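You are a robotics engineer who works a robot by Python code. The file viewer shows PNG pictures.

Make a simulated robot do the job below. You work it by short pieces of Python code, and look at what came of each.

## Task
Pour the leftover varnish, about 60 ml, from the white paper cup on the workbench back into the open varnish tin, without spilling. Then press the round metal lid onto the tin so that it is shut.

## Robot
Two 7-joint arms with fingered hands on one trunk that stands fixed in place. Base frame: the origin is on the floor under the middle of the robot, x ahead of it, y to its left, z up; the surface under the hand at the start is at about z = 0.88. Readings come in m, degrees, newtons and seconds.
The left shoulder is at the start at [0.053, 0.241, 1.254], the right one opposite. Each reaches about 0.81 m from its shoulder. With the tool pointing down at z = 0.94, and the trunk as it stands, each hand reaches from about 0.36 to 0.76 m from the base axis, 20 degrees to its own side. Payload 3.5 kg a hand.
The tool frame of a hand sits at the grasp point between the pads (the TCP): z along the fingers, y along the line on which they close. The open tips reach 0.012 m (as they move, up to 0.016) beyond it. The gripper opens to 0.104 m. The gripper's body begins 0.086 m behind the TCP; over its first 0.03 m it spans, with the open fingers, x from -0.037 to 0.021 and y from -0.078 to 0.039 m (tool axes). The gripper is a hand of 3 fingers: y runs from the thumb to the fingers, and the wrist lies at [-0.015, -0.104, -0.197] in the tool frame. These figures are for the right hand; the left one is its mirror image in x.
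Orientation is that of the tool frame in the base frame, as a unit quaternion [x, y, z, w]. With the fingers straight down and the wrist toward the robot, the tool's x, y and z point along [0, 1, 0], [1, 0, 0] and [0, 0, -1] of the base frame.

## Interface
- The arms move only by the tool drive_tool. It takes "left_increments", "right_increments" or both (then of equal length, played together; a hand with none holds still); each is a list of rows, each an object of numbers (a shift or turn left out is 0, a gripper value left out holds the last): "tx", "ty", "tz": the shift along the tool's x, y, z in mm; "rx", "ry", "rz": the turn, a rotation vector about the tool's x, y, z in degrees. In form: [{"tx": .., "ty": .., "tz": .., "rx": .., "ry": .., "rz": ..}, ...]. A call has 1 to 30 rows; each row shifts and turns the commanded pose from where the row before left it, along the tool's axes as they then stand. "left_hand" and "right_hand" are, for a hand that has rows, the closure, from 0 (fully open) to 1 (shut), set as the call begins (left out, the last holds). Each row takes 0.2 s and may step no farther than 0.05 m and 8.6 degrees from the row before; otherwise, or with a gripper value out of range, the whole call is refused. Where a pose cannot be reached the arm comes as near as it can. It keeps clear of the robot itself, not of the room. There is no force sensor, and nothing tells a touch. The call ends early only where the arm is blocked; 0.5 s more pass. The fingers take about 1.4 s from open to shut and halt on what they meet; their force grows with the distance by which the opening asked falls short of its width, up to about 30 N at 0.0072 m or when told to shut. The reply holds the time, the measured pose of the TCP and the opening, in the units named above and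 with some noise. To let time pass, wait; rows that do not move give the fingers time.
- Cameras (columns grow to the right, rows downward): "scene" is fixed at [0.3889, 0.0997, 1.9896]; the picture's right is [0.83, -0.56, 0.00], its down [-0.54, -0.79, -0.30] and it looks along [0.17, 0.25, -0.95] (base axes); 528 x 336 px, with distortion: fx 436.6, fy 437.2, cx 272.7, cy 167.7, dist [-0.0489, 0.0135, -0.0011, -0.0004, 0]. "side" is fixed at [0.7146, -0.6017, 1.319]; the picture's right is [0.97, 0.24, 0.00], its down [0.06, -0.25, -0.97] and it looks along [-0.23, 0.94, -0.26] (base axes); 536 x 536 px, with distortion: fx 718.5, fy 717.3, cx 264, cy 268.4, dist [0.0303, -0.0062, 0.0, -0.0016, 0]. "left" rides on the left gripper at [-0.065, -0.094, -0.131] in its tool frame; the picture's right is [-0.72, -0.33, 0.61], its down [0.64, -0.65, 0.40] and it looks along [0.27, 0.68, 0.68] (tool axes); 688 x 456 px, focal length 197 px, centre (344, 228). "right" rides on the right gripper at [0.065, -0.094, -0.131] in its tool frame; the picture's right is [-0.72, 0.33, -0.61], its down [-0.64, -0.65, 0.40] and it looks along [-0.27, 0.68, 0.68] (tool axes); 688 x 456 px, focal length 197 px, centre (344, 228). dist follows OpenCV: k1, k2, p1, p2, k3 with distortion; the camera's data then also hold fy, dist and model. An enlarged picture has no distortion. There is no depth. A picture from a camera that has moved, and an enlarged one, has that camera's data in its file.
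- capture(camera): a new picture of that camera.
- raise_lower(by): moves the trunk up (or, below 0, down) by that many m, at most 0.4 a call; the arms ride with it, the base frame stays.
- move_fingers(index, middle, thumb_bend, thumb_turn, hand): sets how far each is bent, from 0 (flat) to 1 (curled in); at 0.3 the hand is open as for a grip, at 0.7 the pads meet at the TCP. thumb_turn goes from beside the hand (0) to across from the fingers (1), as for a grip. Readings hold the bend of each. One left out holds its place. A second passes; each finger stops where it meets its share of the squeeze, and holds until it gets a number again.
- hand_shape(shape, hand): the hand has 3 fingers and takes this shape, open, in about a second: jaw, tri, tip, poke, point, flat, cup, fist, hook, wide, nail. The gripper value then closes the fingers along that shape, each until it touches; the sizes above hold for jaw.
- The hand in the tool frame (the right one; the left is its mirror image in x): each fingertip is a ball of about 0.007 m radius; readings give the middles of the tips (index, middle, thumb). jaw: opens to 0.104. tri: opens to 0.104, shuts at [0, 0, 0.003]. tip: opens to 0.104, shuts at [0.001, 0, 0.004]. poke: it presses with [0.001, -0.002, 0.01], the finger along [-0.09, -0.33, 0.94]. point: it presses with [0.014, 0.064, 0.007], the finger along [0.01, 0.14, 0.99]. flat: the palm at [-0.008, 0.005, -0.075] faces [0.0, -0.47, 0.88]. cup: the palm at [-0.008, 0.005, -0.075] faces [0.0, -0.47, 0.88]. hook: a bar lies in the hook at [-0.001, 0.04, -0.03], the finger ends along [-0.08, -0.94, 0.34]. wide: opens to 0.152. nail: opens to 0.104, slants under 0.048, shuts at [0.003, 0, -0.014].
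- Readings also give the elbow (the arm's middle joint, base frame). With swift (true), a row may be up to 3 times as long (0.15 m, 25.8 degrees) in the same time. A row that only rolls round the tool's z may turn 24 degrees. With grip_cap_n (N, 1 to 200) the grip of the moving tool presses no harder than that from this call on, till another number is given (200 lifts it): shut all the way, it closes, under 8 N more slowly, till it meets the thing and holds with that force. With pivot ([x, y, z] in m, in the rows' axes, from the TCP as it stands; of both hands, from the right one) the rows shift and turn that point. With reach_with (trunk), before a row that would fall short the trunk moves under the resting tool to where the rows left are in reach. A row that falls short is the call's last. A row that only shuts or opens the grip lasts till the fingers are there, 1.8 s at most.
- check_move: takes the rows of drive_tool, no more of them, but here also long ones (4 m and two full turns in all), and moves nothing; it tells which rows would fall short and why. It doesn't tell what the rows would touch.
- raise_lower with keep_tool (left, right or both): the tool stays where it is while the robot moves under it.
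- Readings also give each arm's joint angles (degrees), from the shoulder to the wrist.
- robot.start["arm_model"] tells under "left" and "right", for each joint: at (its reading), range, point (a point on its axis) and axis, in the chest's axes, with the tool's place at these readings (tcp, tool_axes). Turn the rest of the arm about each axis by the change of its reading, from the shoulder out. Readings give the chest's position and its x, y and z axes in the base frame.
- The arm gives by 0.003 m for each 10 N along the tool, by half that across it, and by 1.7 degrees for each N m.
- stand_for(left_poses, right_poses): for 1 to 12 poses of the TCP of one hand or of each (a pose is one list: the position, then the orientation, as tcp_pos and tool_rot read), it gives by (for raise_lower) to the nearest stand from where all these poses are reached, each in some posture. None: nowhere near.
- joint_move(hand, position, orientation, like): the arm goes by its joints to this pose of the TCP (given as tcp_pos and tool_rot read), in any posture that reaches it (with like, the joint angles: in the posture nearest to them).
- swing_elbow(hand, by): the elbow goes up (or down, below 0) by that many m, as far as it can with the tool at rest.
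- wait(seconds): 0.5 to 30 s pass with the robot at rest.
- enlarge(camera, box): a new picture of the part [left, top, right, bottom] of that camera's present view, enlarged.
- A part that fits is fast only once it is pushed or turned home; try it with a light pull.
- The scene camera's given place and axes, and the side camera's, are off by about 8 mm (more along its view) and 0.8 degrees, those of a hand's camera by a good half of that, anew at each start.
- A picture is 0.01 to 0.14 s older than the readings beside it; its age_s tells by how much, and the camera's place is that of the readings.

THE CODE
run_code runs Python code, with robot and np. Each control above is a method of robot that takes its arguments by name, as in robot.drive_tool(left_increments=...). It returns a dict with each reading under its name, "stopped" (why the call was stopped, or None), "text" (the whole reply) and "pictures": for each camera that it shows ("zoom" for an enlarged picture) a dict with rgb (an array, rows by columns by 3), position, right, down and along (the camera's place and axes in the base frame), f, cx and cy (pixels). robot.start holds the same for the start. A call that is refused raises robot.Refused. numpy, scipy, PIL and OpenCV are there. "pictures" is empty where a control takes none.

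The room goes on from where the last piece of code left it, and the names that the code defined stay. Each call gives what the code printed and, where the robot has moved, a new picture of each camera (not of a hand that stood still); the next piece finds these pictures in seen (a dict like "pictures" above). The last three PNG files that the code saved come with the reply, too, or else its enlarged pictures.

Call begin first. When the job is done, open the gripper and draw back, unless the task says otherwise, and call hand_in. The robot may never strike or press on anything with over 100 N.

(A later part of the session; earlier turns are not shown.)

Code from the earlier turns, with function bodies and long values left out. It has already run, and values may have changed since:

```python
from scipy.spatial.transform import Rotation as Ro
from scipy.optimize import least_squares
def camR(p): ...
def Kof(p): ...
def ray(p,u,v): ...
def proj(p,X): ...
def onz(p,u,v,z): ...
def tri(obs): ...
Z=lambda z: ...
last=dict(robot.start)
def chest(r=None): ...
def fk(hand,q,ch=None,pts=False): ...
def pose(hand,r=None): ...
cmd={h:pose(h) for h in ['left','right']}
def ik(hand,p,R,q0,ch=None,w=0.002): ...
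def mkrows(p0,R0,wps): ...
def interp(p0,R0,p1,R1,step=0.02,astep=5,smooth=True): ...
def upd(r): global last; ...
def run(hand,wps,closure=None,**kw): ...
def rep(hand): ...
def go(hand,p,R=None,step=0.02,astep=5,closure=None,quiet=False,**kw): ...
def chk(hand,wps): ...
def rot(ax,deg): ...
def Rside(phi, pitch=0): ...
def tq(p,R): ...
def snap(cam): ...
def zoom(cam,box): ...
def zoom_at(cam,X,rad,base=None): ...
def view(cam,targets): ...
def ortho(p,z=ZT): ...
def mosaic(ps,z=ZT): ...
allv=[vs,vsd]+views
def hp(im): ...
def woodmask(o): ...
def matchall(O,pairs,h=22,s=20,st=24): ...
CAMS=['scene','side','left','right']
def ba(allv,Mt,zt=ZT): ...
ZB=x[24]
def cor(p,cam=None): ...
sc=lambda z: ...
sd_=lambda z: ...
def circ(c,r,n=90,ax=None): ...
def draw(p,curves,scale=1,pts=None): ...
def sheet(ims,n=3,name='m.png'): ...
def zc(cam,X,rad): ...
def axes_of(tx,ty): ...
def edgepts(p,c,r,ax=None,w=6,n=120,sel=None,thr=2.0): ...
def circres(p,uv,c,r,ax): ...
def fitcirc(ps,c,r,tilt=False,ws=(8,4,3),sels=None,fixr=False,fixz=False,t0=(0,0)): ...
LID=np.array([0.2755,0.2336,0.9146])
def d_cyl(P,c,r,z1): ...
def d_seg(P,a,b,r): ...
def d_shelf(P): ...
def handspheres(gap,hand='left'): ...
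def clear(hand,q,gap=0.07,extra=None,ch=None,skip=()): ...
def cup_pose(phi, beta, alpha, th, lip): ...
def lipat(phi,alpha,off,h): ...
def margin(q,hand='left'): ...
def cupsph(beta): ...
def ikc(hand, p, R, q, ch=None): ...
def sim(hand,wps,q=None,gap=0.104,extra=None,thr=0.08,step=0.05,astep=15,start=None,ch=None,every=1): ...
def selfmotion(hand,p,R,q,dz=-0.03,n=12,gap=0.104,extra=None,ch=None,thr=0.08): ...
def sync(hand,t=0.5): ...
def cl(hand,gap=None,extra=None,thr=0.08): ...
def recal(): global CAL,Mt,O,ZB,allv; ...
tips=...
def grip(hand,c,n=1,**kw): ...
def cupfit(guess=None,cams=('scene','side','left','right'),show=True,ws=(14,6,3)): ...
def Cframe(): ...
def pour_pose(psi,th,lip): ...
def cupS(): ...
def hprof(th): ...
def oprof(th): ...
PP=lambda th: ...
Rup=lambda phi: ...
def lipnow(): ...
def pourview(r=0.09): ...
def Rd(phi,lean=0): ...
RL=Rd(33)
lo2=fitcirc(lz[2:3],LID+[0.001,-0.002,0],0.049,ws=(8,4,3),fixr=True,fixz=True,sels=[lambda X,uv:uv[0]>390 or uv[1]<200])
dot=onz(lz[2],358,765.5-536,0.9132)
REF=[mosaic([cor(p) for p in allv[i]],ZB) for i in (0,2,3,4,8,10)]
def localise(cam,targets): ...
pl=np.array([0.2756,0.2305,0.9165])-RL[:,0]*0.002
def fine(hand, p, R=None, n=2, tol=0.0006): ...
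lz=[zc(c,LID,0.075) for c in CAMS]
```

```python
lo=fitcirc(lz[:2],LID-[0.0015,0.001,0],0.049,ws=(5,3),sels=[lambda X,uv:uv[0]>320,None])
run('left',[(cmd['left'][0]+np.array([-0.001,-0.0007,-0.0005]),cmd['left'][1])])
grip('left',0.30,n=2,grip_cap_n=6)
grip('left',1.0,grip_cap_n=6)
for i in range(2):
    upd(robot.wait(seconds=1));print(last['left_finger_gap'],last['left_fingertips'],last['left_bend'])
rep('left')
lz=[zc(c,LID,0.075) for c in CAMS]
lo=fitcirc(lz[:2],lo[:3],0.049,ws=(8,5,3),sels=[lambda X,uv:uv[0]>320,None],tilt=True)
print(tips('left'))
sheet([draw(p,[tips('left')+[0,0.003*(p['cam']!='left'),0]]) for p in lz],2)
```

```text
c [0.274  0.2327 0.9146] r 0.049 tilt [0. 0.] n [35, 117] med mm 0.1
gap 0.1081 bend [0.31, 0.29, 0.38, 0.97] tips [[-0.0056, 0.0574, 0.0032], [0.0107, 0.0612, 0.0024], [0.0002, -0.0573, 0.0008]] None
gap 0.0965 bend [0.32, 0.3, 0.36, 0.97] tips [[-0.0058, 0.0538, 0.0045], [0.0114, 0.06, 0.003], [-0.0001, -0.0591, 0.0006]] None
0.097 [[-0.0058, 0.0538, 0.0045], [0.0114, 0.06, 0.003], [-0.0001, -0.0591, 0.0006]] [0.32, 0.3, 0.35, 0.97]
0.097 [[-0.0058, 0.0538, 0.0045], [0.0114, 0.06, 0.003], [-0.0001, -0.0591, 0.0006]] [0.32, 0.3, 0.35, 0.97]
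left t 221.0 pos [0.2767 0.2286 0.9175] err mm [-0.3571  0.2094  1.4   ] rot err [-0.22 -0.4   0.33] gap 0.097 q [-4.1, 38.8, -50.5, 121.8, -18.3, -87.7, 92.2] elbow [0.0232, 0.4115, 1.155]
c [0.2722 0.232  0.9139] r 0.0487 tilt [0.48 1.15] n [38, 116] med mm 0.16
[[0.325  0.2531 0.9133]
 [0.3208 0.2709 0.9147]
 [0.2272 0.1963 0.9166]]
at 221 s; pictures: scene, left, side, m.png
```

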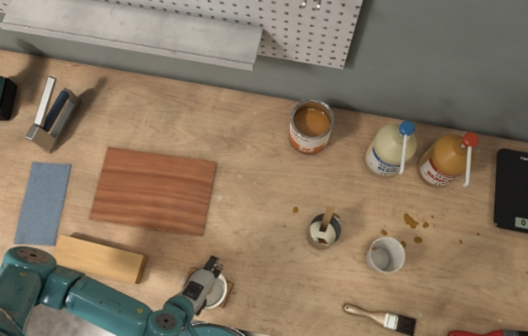

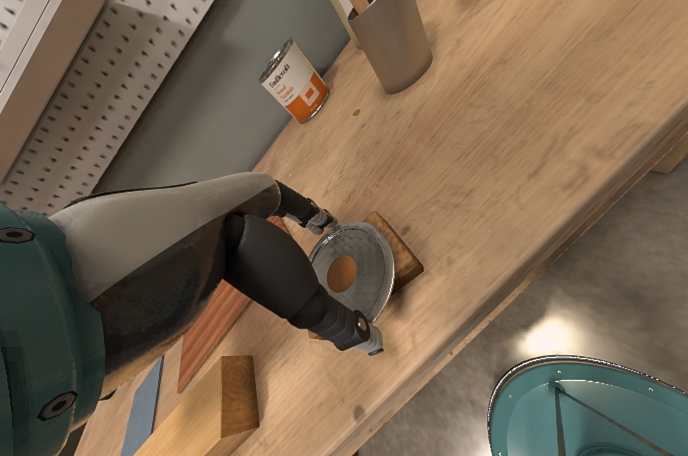

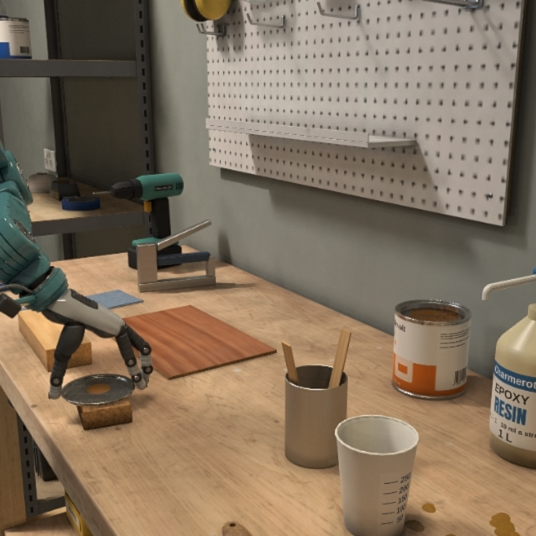

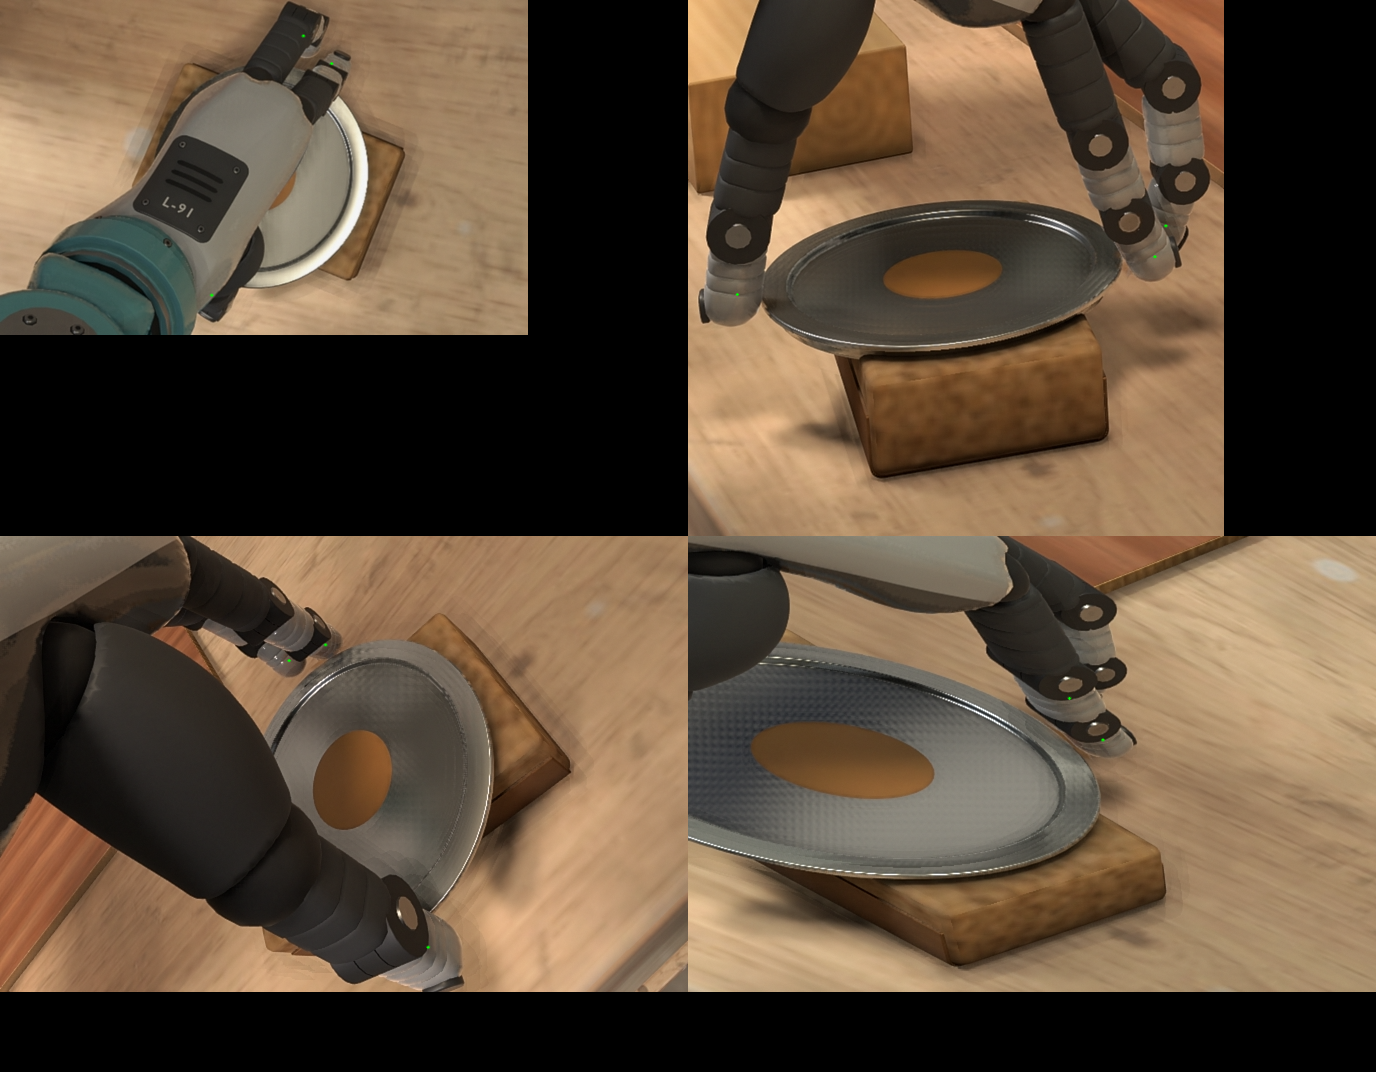

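```python
T=tips('left');m=(T[0]+T[1])/2
zz=[zc('left',m-RL[:,1]*0.005,0.02),zc('scene',m+[0,0.003,0],0.02),zc('side',m+[0,0.003,0],0.02),zc('left',T[2],0.025)]
sheet([draw(p,[T+[0,0.003*(p['cam']!='left'),0]]) for p in zz],2)
```

```text
at 221 s; pictures: m.png
```

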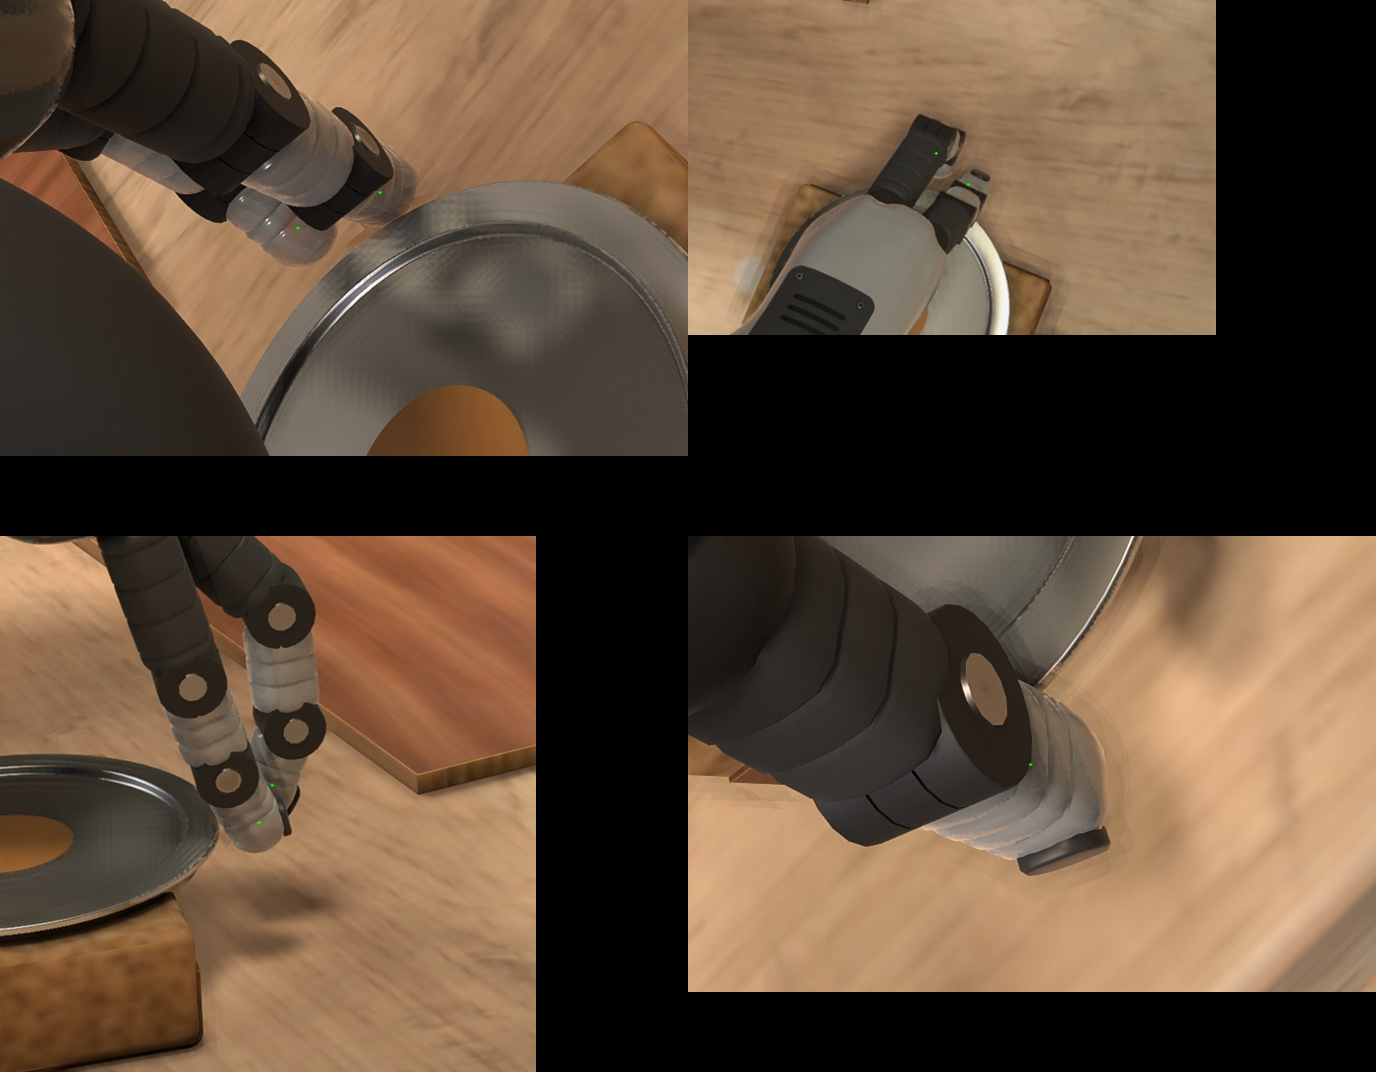

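```python
r=upd(robot.move_fingers(middle=0.42,hand='left'));print(r['stopped'],last['left_finger_gap'],last['left_fingertips'],last['left_bend'])
upd(robot.wait(seconds=1));print(last['left_finger_gap'],last['left_fingertips'],last['left_bend']);rep('left')
T=tips('left');m=(T[0]+T[1])/2
zz=[zc('left',m-RL[:,1]*0.005,0.02),zc('side',LID,0.07)]
sheet([draw(p,[T+[0,0.003*(p['cam']!='left'),0]]) for p in zz],2)
```

```text
None 0.0987 [[-0.0052, 0.0544, 0.0043], [0.0109, 0.0543, 0.0039], [-0.0001, -0.0591, 0.0006]] [0.33, 0.34, 0.35, 0.97]
0.0987 [[-0.0052, 0.0544, 0.0043], [0.0109, 0.0543, 0.0039], [-0.0001, -0.0591, 0.0006]] [0.33, 0.34, 0.35, 0.97]
left t 222.9 pos [0.2769 0.2287 0.9177] err mm [-0.1571  0.3094  1.6   ] rot err [-0.22 -0.4   0.33] gap 0.0987 q [-4.0, 38.8, -50.5, 121.8, -18.2, -87.7, 92.2] elbow [0.0232, 0.4115, 1.155]
at 223 s; pictures: scene, side, m.png
```

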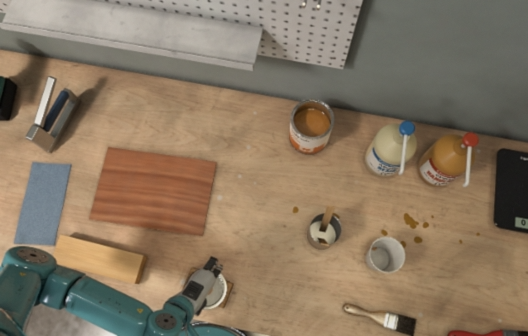

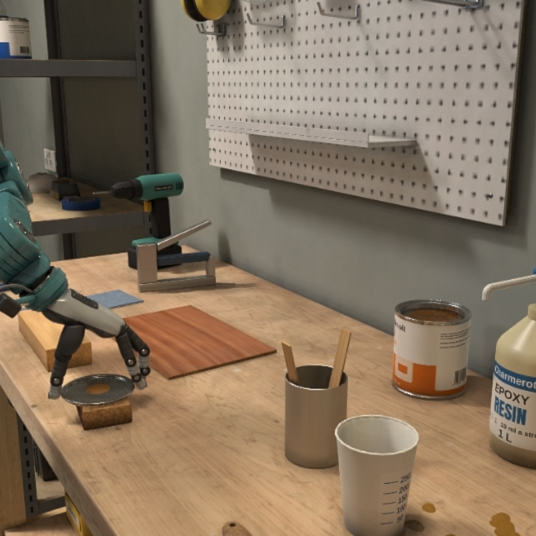

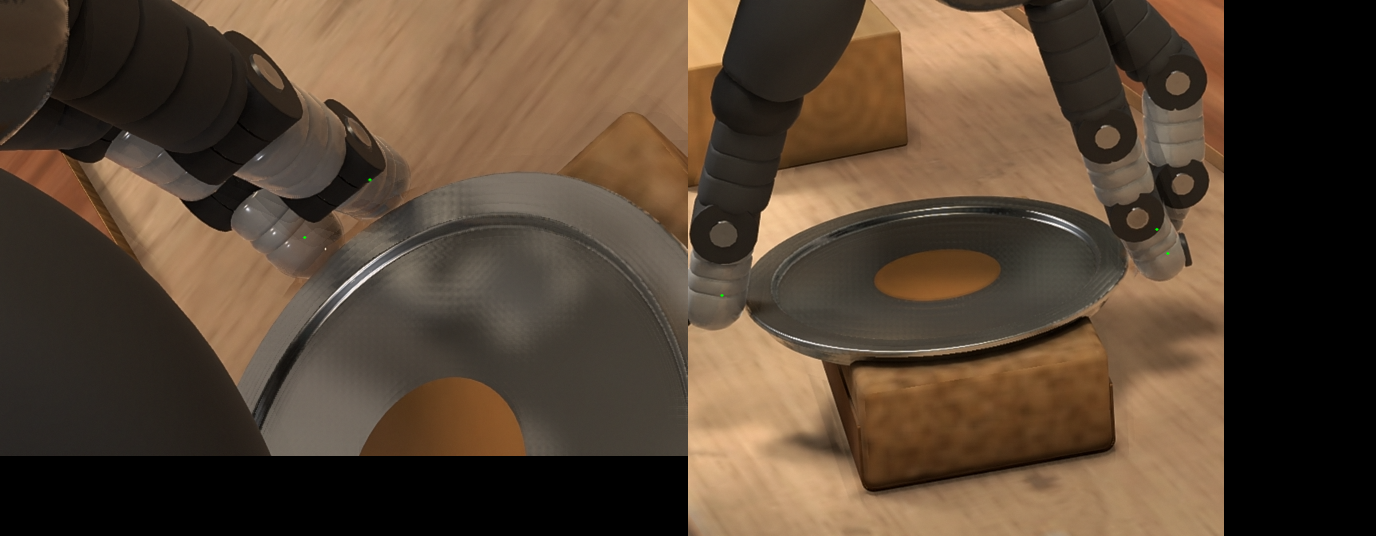

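```python
go('left',cmd['left'][0]+[0,0,0.012],step=0.003);upd(robot.wait(seconds=1.5));rep('left');print(last['left_fingertips'])
lz=[zc(c,LID+[0,0,0.01],0.07) for c in CAMS]
lo=fitcirc(lz[:2],lo[:3]+[0,0,0.0105],0.049,ws=(10,5,3),sels=[lambda X,uv:uv[0]>320,None],tilt=True,fixr=True)
sheet([draw(p,[circ(lo[:3]-[0,0.003*(p['cam']=='left'),0],0.049,40,axes_of(*lo[4:]))]) for p in lz],2)
```

```text
left t 224.7 pos [0.277  0.2299 0.9278] err mm [-0.0571  1.5094 -0.3   ] rot err [-0.16 -0.3   0.33] gap 0.0866 q [-4.1, 39.3, -49.9, 124.0, -17.7, -89.5, 91.3] elbow [0.0219, 0.4135, 1.1608]
left t 226.2 pos [0.2768 0.2296 0.9277] err mm [-0.2571  1.2094 -0.4   ] rot err [-0.16 -0.3   0.33] gap 0.0866 q [-4.1, 39.3, -50.0, 124.0, -17.7, -89.5, 91.3] elbow [0.0224, 0.4146, 1.1547]
[[-0.0062, 0.0486, 0.0064], [0.0109, 0.0515, 0.0051], [-0.0013, -0.052, 0.0036]]
c [0.2723 0.2327 0.9238] r 0.049 tilt [-0.85  0.13] n [17, 51] med mm 0.23
at 226 s; pictures: scene, left, side, m.png
```

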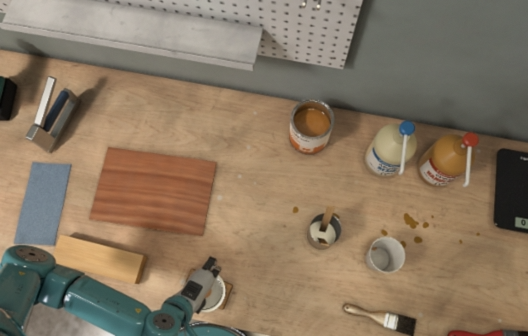

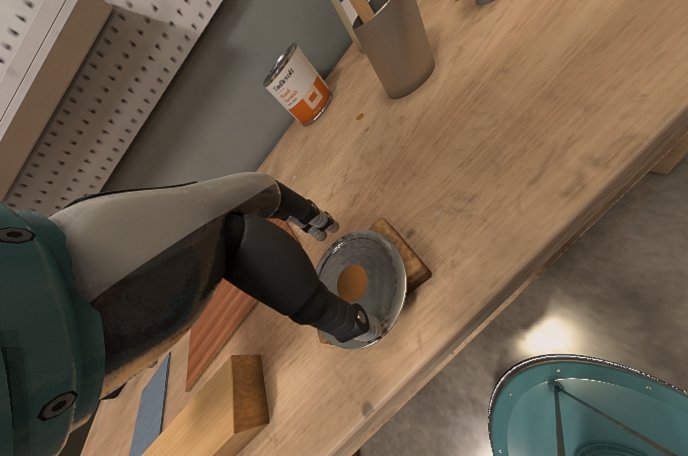

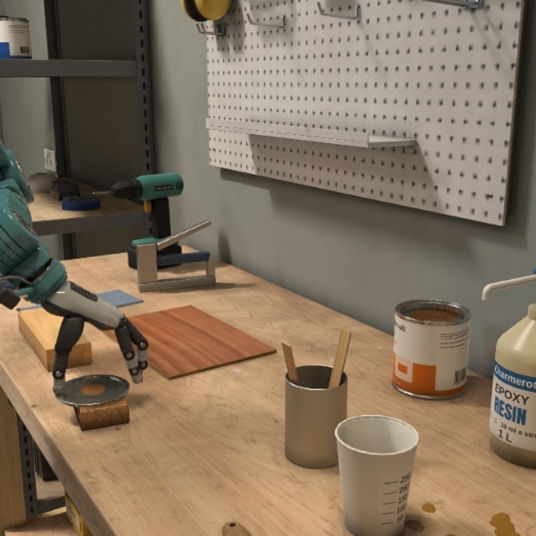

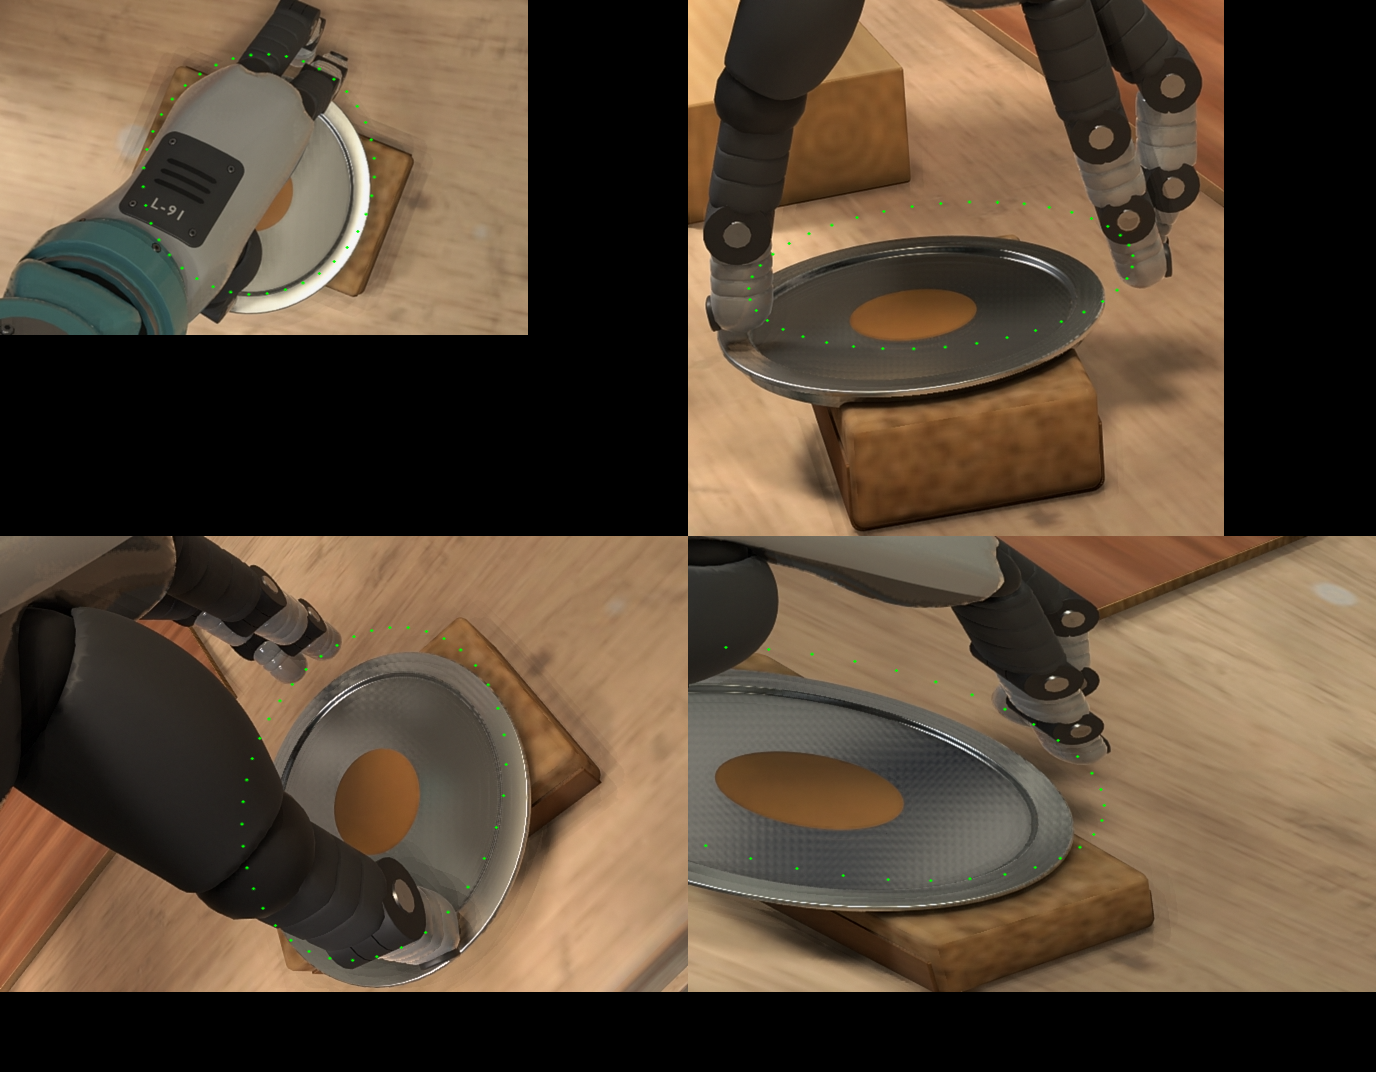

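```python
go('left',cmd['left'][0]+[0,0,0.02],step=0.006)
grip('left',0.2,n=4);upd(robot.wait(seconds=0.5));rep('left');print(last['left_shape'])
lz=[zc(c,LID+[-0.008,-0.005,0],0.07) for c in CAMS]
lo=fitcirc(lz[:2],LID+[-0.009,-0.006,0],0.049,ws=(14,6,3),sels=[lambda X,uv:uv[0]>300,None],tilt=True,fixr=True)
lo2=fitcirc(lz[2:3],lo[:3]-[0,0.003,0],0.049,ws=(8,4,3),fixr=True,sels=[lambda X,uv:uv[0]>390 or uv[1]<200])
sheet([draw(p,[circ(lo2[:3] if p['cam']=='left' else lo[:3],0.049,40)]) for p in lz],2)
```

```text
left t 227.6 pos [0.2758 0.2295 0.9474] err mm [-1.2571  1.1094 -0.7   ] rot err [-0.16 -0.3   0.33] gap 0.0866 q [-4.0, 39.9, -48.9, 128.0, -16.7, -92.7, 89.7] elbow [0.0264, 0.418, 1.1589]
gap 0.1221 bend [0.25, 0.25, 0.02, 0.98] tips [[-0.0062, 0.0685, -0.0021], [0.0116, 0.0682, -0.0011], [0.0005, -0.0682, -0.0029]] None
left t 229.5 pos [0.2758 0.2294 0.9473] err mm [-1.2571  1.0094 -0.8   ] rot err [-0.16 -0.3   0.33] gap 0.1221 q [-4.0, 39.9, -48.9, 128.0, -16.7, -92.7, 89.7] elbow [0.0264, 0.418, 1.1589]
wide
c [0.2656 0.228  0.9145] r 0.049 tilt [-0.11  0.02] n [45, 117] med mm 0.05
c [0.2661 0.2267 0.9154] r 0.049 tilt [0. 0.] n [77] med mm 0.08
at 230 s; pictures: scene, left, side, m.png
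```

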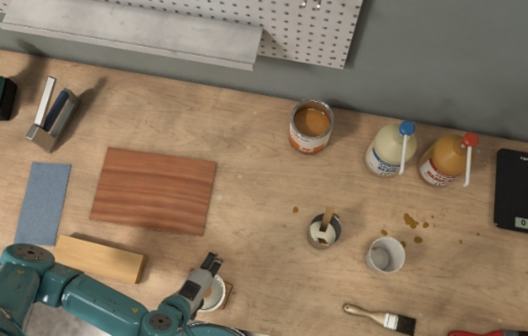

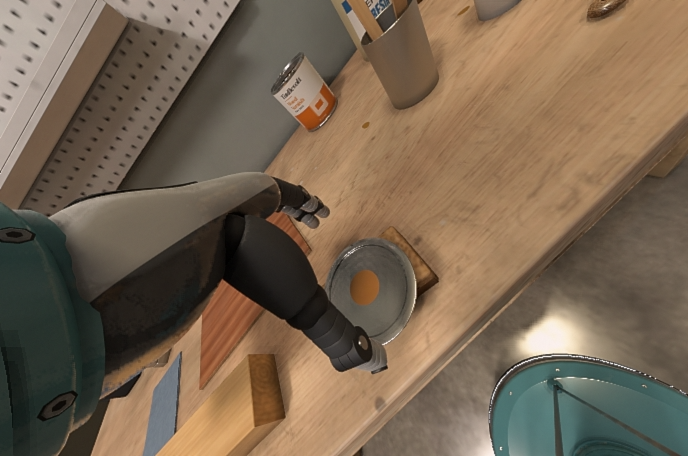

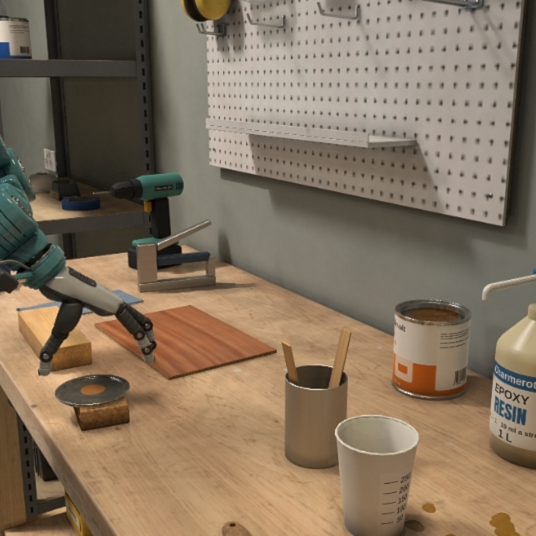

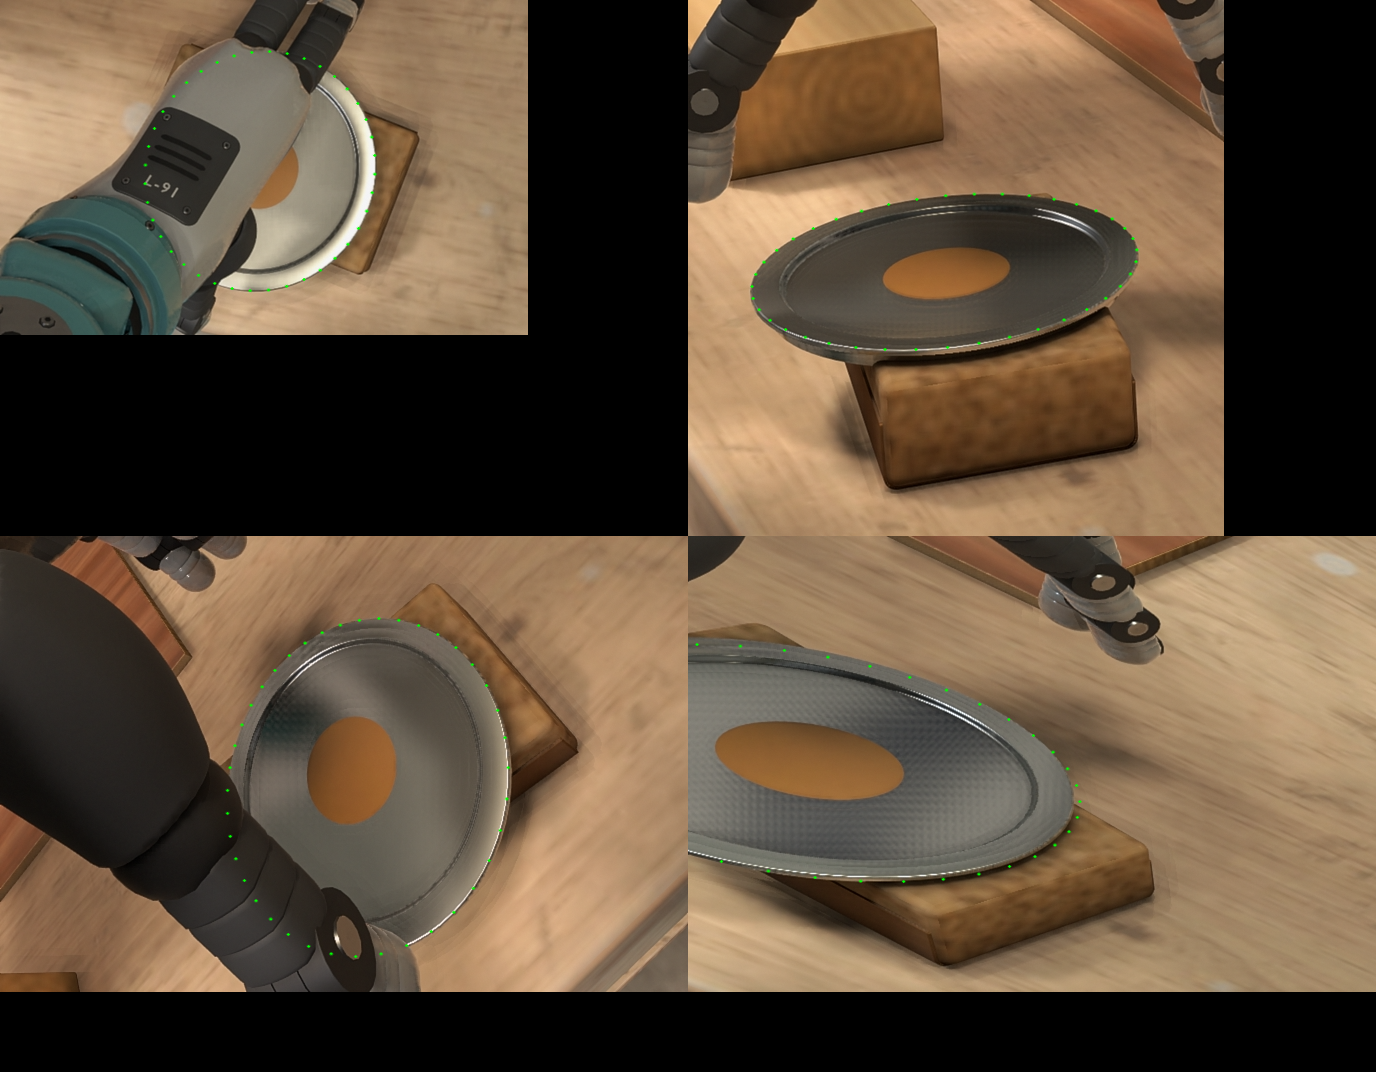

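```python
RL2=RL@rot('x',-1.5)
def lid_in_tool(guess,tilt=False,show=None,ws=(10,5,3),t0=(0,0),rad=0.065):
    k=zc('left',guess,rad);p,R=pose('left')
    def sel(X,uv):
        t=R.T@(X-p);return (t[0]<0.012 and t[1]>-0.038) or t[1]>0.036
    x=fitcirc([k],guess,0.049,ws=ws,fixr=True,sels=[sel],tilt=tilt,t0=t0)
    c=R.T@(x[:3]-p);n=R.T@axes_of(*x[4:])[:,2];print('lid in tool mm',c*1000,'normal',n)
    return x,c,n,k
want=np.array([0.0027,-0.0005,-0.001])
LR=np.array([0.2661,0.2267,0.9147])
pl=LR-RL2@want
go('left',pl+[0,0,0.018],RL2,step=0.006)
go('left',cmd['left'][0]+(pl-pose('left')[0]),step=0.003);upd(robot.wait(seconds=0.5));rep('left')
x_,c_,n_,k=lid_in_tool(LR)
s_=zc('side',LR,0.075)
lo=fitcirc([zc('scene',LR,0.07),s_],lo[:3],0.049,ws=(6,3),sels=[lambda X,uv:uv[0]>310,None],fixr=True)
sheet([draw(k,[circ(x_[:3],0.049,40)]),draw(s_,[tips('left')+(lo[:3]-x_[:3])])],2)
```

```text
left t 230.8 pos [0.2686 0.2248 0.9322] err mm [0.5883 0.0779 0.4866] rot err [-0.19  0.01  0.02] gap 0.1221 q [-4.7, 39.3, -51.6, 125.3, -20.2, -90.9, 92.5] elbow [0.0224, 0.4175, 1.1562]
left t 232.9 pos [0.2682 0.2244 0.9145] err mm [ 0.7767 -0.2441  1.2731] rot err [-0.19  0.01  0.02] gap 0.1221 q [-5.3, 38.5, -52.0, 121.9, -21.4, -88.1, 93.7] elbow [0.0161, 0.4066, 1.1549]
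left t 233.4 pos [0.2671 0.2253 0.9137] err mm [-0.3233  0.6559  0.4731] rot err [-0.19  0.01  0.02] gap 0.1221 q [-5.3, 38.4, -52.1, 121.7, -21.4, -88.0, 93.8] elbow [0.0161, 0.4066, 1.1549]
c [0.2666 0.2277 0.9146] r 0.049 tilt [0. 0.] n [60] med mm 0.07
lid in tool mm [ 2.2385  0.9285 -0.9288] normal [-0.0028  0.0243 -0.9997]
c [0.2656 0.228  0.9145] r 0.049 tilt [0. 0.] n [42, 117] med mm 0.1
at 233 s; pictures: scene, left, side, m.png
```

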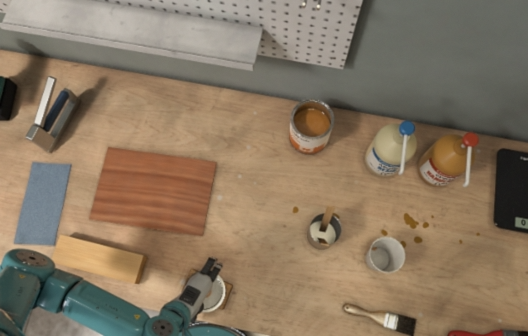

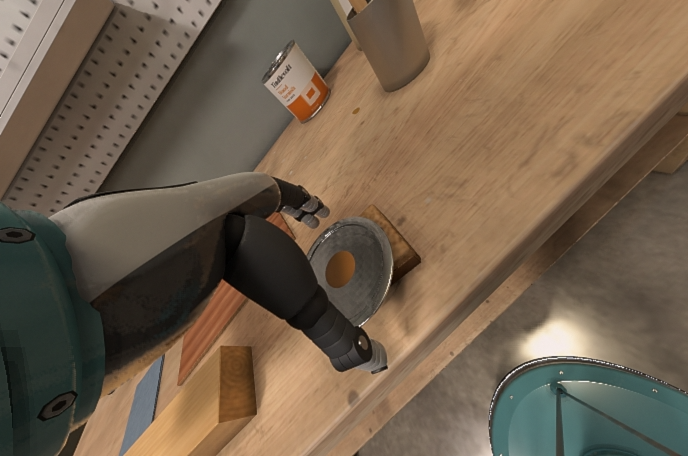

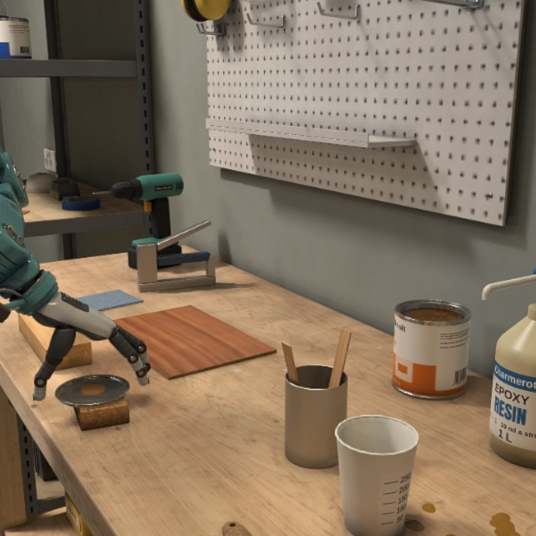

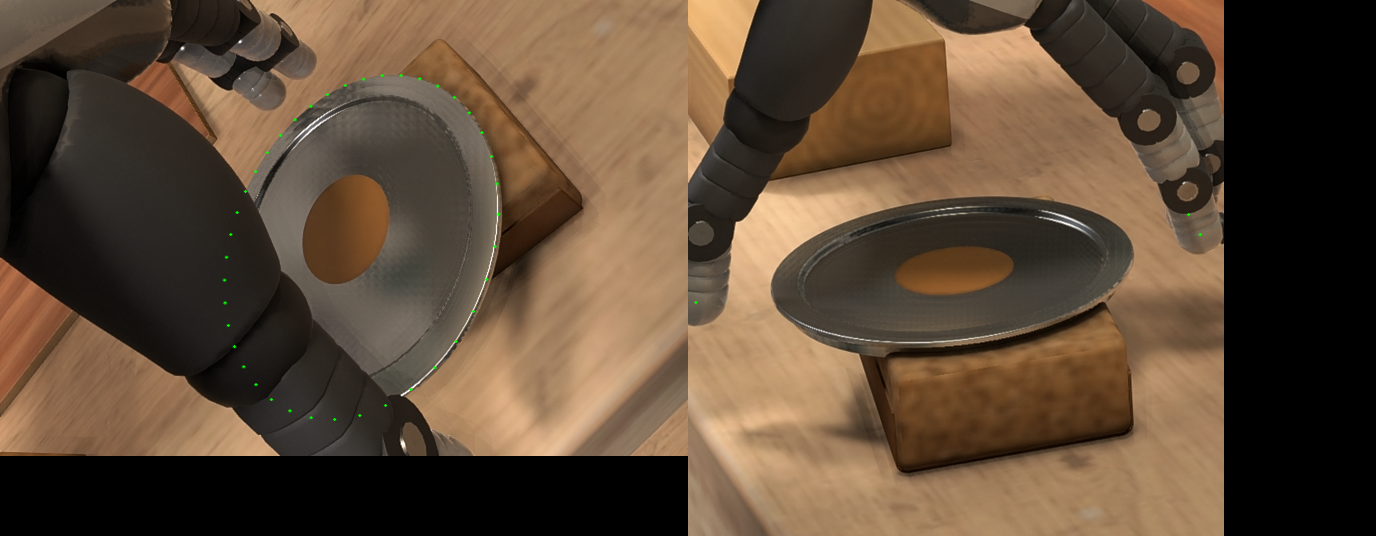

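```python
run('left',[(cmd['left'][0]+RL2[:,1]*0.001,cmd['left'][1])])
grip('left',0.28,n=4)
f1=zc('side',LR,0.075)['rgb']
r=upd(robot.move_fingers(index=0.45,middle=0.45,thumb_bend=0.45,hand='left'));print(r['stopped'],last['left_finger_gap'],last['left_fingertips'],last['left_bend'])
upd(robot.wait(seconds=1.5));print(last['left_finger_gap'],last['left_fingertips'],last['left_bend']);rep('left')
x_,c_,n_,k=lid_in_tool(LR,tilt=True)
s_=zc('side',LR,0.075);T=tips('left');m=(T[0]+T[1])/2
lo=fitcirc([zc('scene',LR,0.07),s_],lo[:3],0.049,ws=(8,3),sels=[lambda X,uv:uv[0]>310,None],fixr=True,tilt=True)
sheet([f1,s_['rgb'],draw(k,[circ(x_[:3],0.049,40,axes_of(*x_[4:]))]),zc('left',m,0.02)['rgb']],2)
```

```text
gap 0.1092 bend [0.3, 0.28, 0.36, 0.97] tips [[-0.0064, 0.0609, 0.0018], [0.011, 0.062, 0.0033], [-0.0009, -0.062, 0.0002]] None
None 0.1002 [[-0.0078, 0.0569, 0.0029], [0.0118, 0.0547, 0.0038], [-0.0023, -0.0593, 0.0001]] [0.33, 0.33, 0.36, 0.97]
0.1 [[-0.0078, 0.0569, 0.0029], [0.012, 0.0562, 0.0036], [-0.0023, -0.0593, 0.0001]] [0.33, 0.33, 0.36, 0.97]
left t 238.2 pos [0.2688 0.2249 0.9135] err mm [ 0.5383 -0.2886  0.247 ] rot err [-0.29  0.06  0.12] gap 0.1 q [-5.1, 38.3, -52.0, 121.6, -21.4, -88.0, 93.7] elbow [0.018, 0.4093, 1.1541]
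c [0.2635 0.225  0.9165] r 0.049 tilt [-0.43  0.39] n [55] med mm 0.07
lid in tool mm [ 2.9488 -4.3235 -3.1321] normal [-0.0012  0.0323 -0.9995]
c [0.2652 0.2273 0.9147] r 0.049 tilt [-0.16  0.1 ] n [39, 116] med mm 0.07
at 238 s; pictures: scene, left, side, m.png
```

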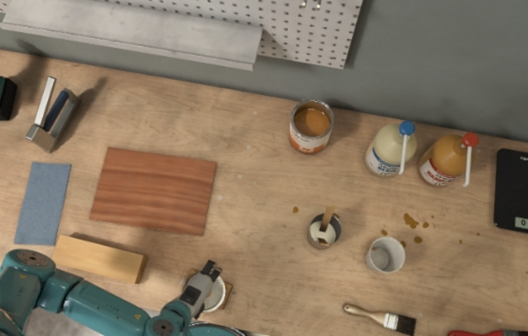

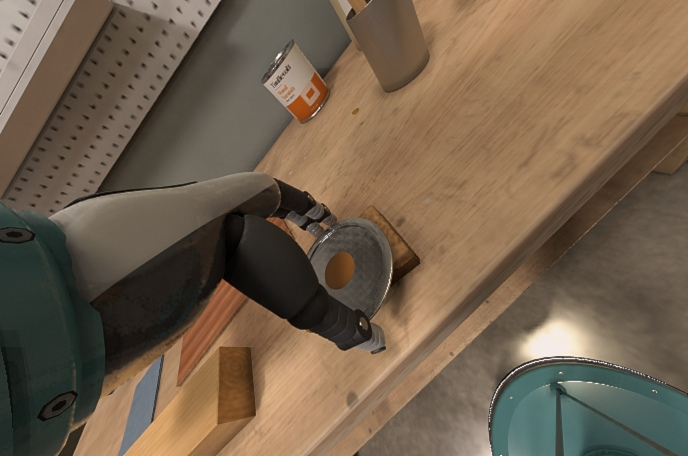

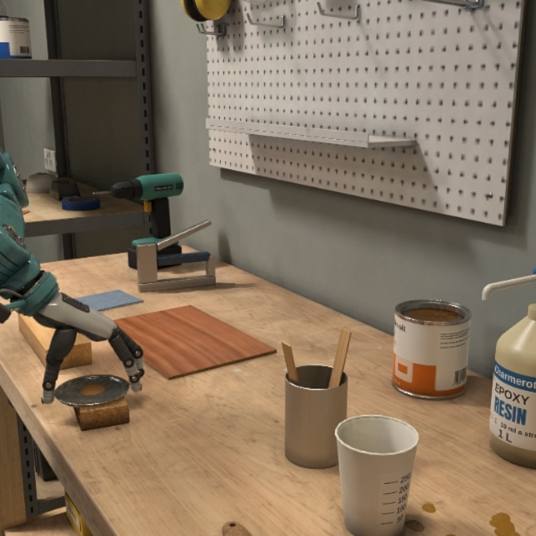

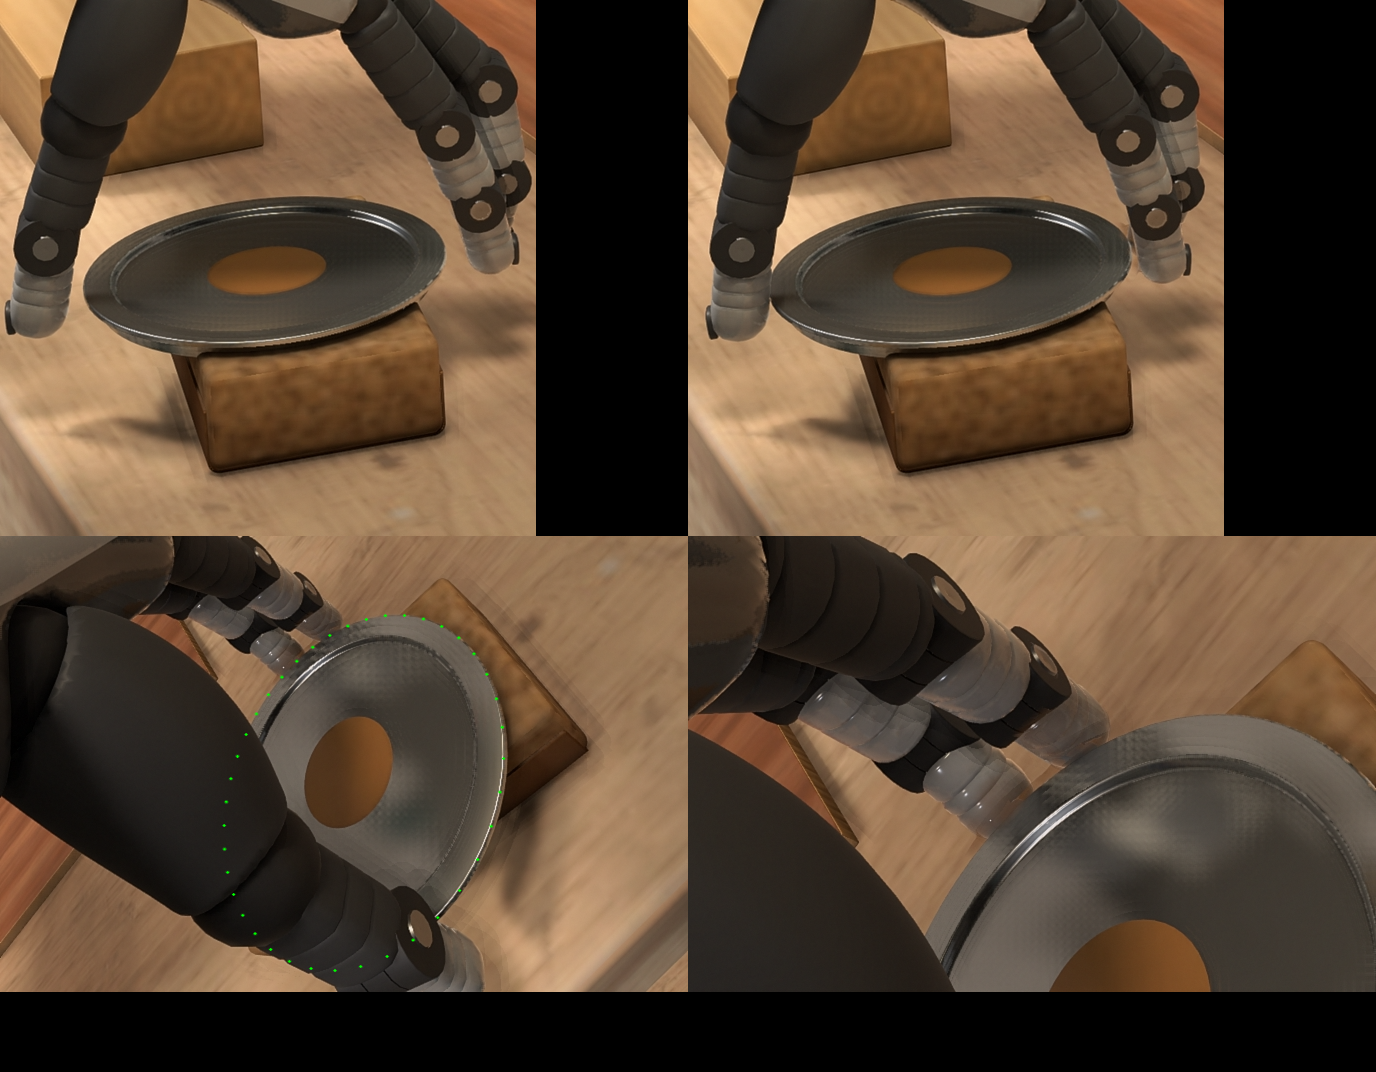

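```python
go('left',cmd['left'][0]+[0,0,0.012],step=0.003);upd(robot.wait(seconds=1));rep('left');print(last['left_fingertips'])
x_,c_,n_,k=lid_in_tool(x_[:3]+[0,0,0.011],tilt=True)
s1=zc('side',LR+[0,0,0.01],0.075)
upd(robot.wait(seconds=4));print(last['left_finger_gap'],last['left_fingertips'])
x_,c_,n_,k=lid_in_tool(x_[:3],tilt=True)
s_=zc('side',LR+[0,0,0.01],0.075)
lo=fitcirc([zc('scene',LR,0.07),s_],lo[:3]+[0,0,0.011],0.049,ws=(10,5,3),sels=[lambda X,uv:uv[0]>310,None],fixr=True,tilt=True)
sheet([s1['rgb'],s_['rgb'],draw(k,[circ(x_[:3],0.049,40,axes_of(*x_[4:]))])],2)
```

```text
left t 239.9 pos [0.2671 0.225  0.9242] err mm [-1.1617 -0.1886 -1.053 ] rot err [-0.24  0.16  0.13] gap 0.1 q [-5.3, 38.8, -51.5, 123.9, -20.9, -89.6, 92.8] elbow [0.018, 0.4107, 1.1557]
left t 240.9 pos [0.2672 0.225  0.9241] err mm [-1.0617 -0.1886 -1.153 ] rot err [-0.29  0.06  0.02] gap 0.1 q [-5.3, 38.8, -51.5, 123.9, -20.9, -89.6, 92.8] elbow [0.018, 0.4107, 1.1557]
[[-0.0078, 0.0569, 0.0029], [0.012, 0.0562, 0.0036], [-0.0023, -0.0593, 0.0001]]
c [0.2644 0.227  0.9249] r 0.049 tilt [ 0.84 -0.69] n [53] med mm 0.06
lid in tool mm [ 3.1703 -1.2138 -0.8209] normal [-0.0095  0.0044 -0.9999]
0.1 [[-0.0078, 0.0569, 0.0029], [0.012, 0.0562, 0.0036], [-0.0023, -0.0593, 0.0001]]
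c [0.2686 0.2309 0.9195] r 0.049 tilt [ 2.99 -0.23] n [56] med mm 0.11
lid in tool mm [4.2177 4.2914 4.6643] normal [-0.0453 -0.0093 -0.9989]
c [0.2643 0.228  0.9249] r 0.049 tilt [-0.17  0.16] n [37, 111] med mm 0.08
at 245 s; pictures: scene, left, side, m.png
```

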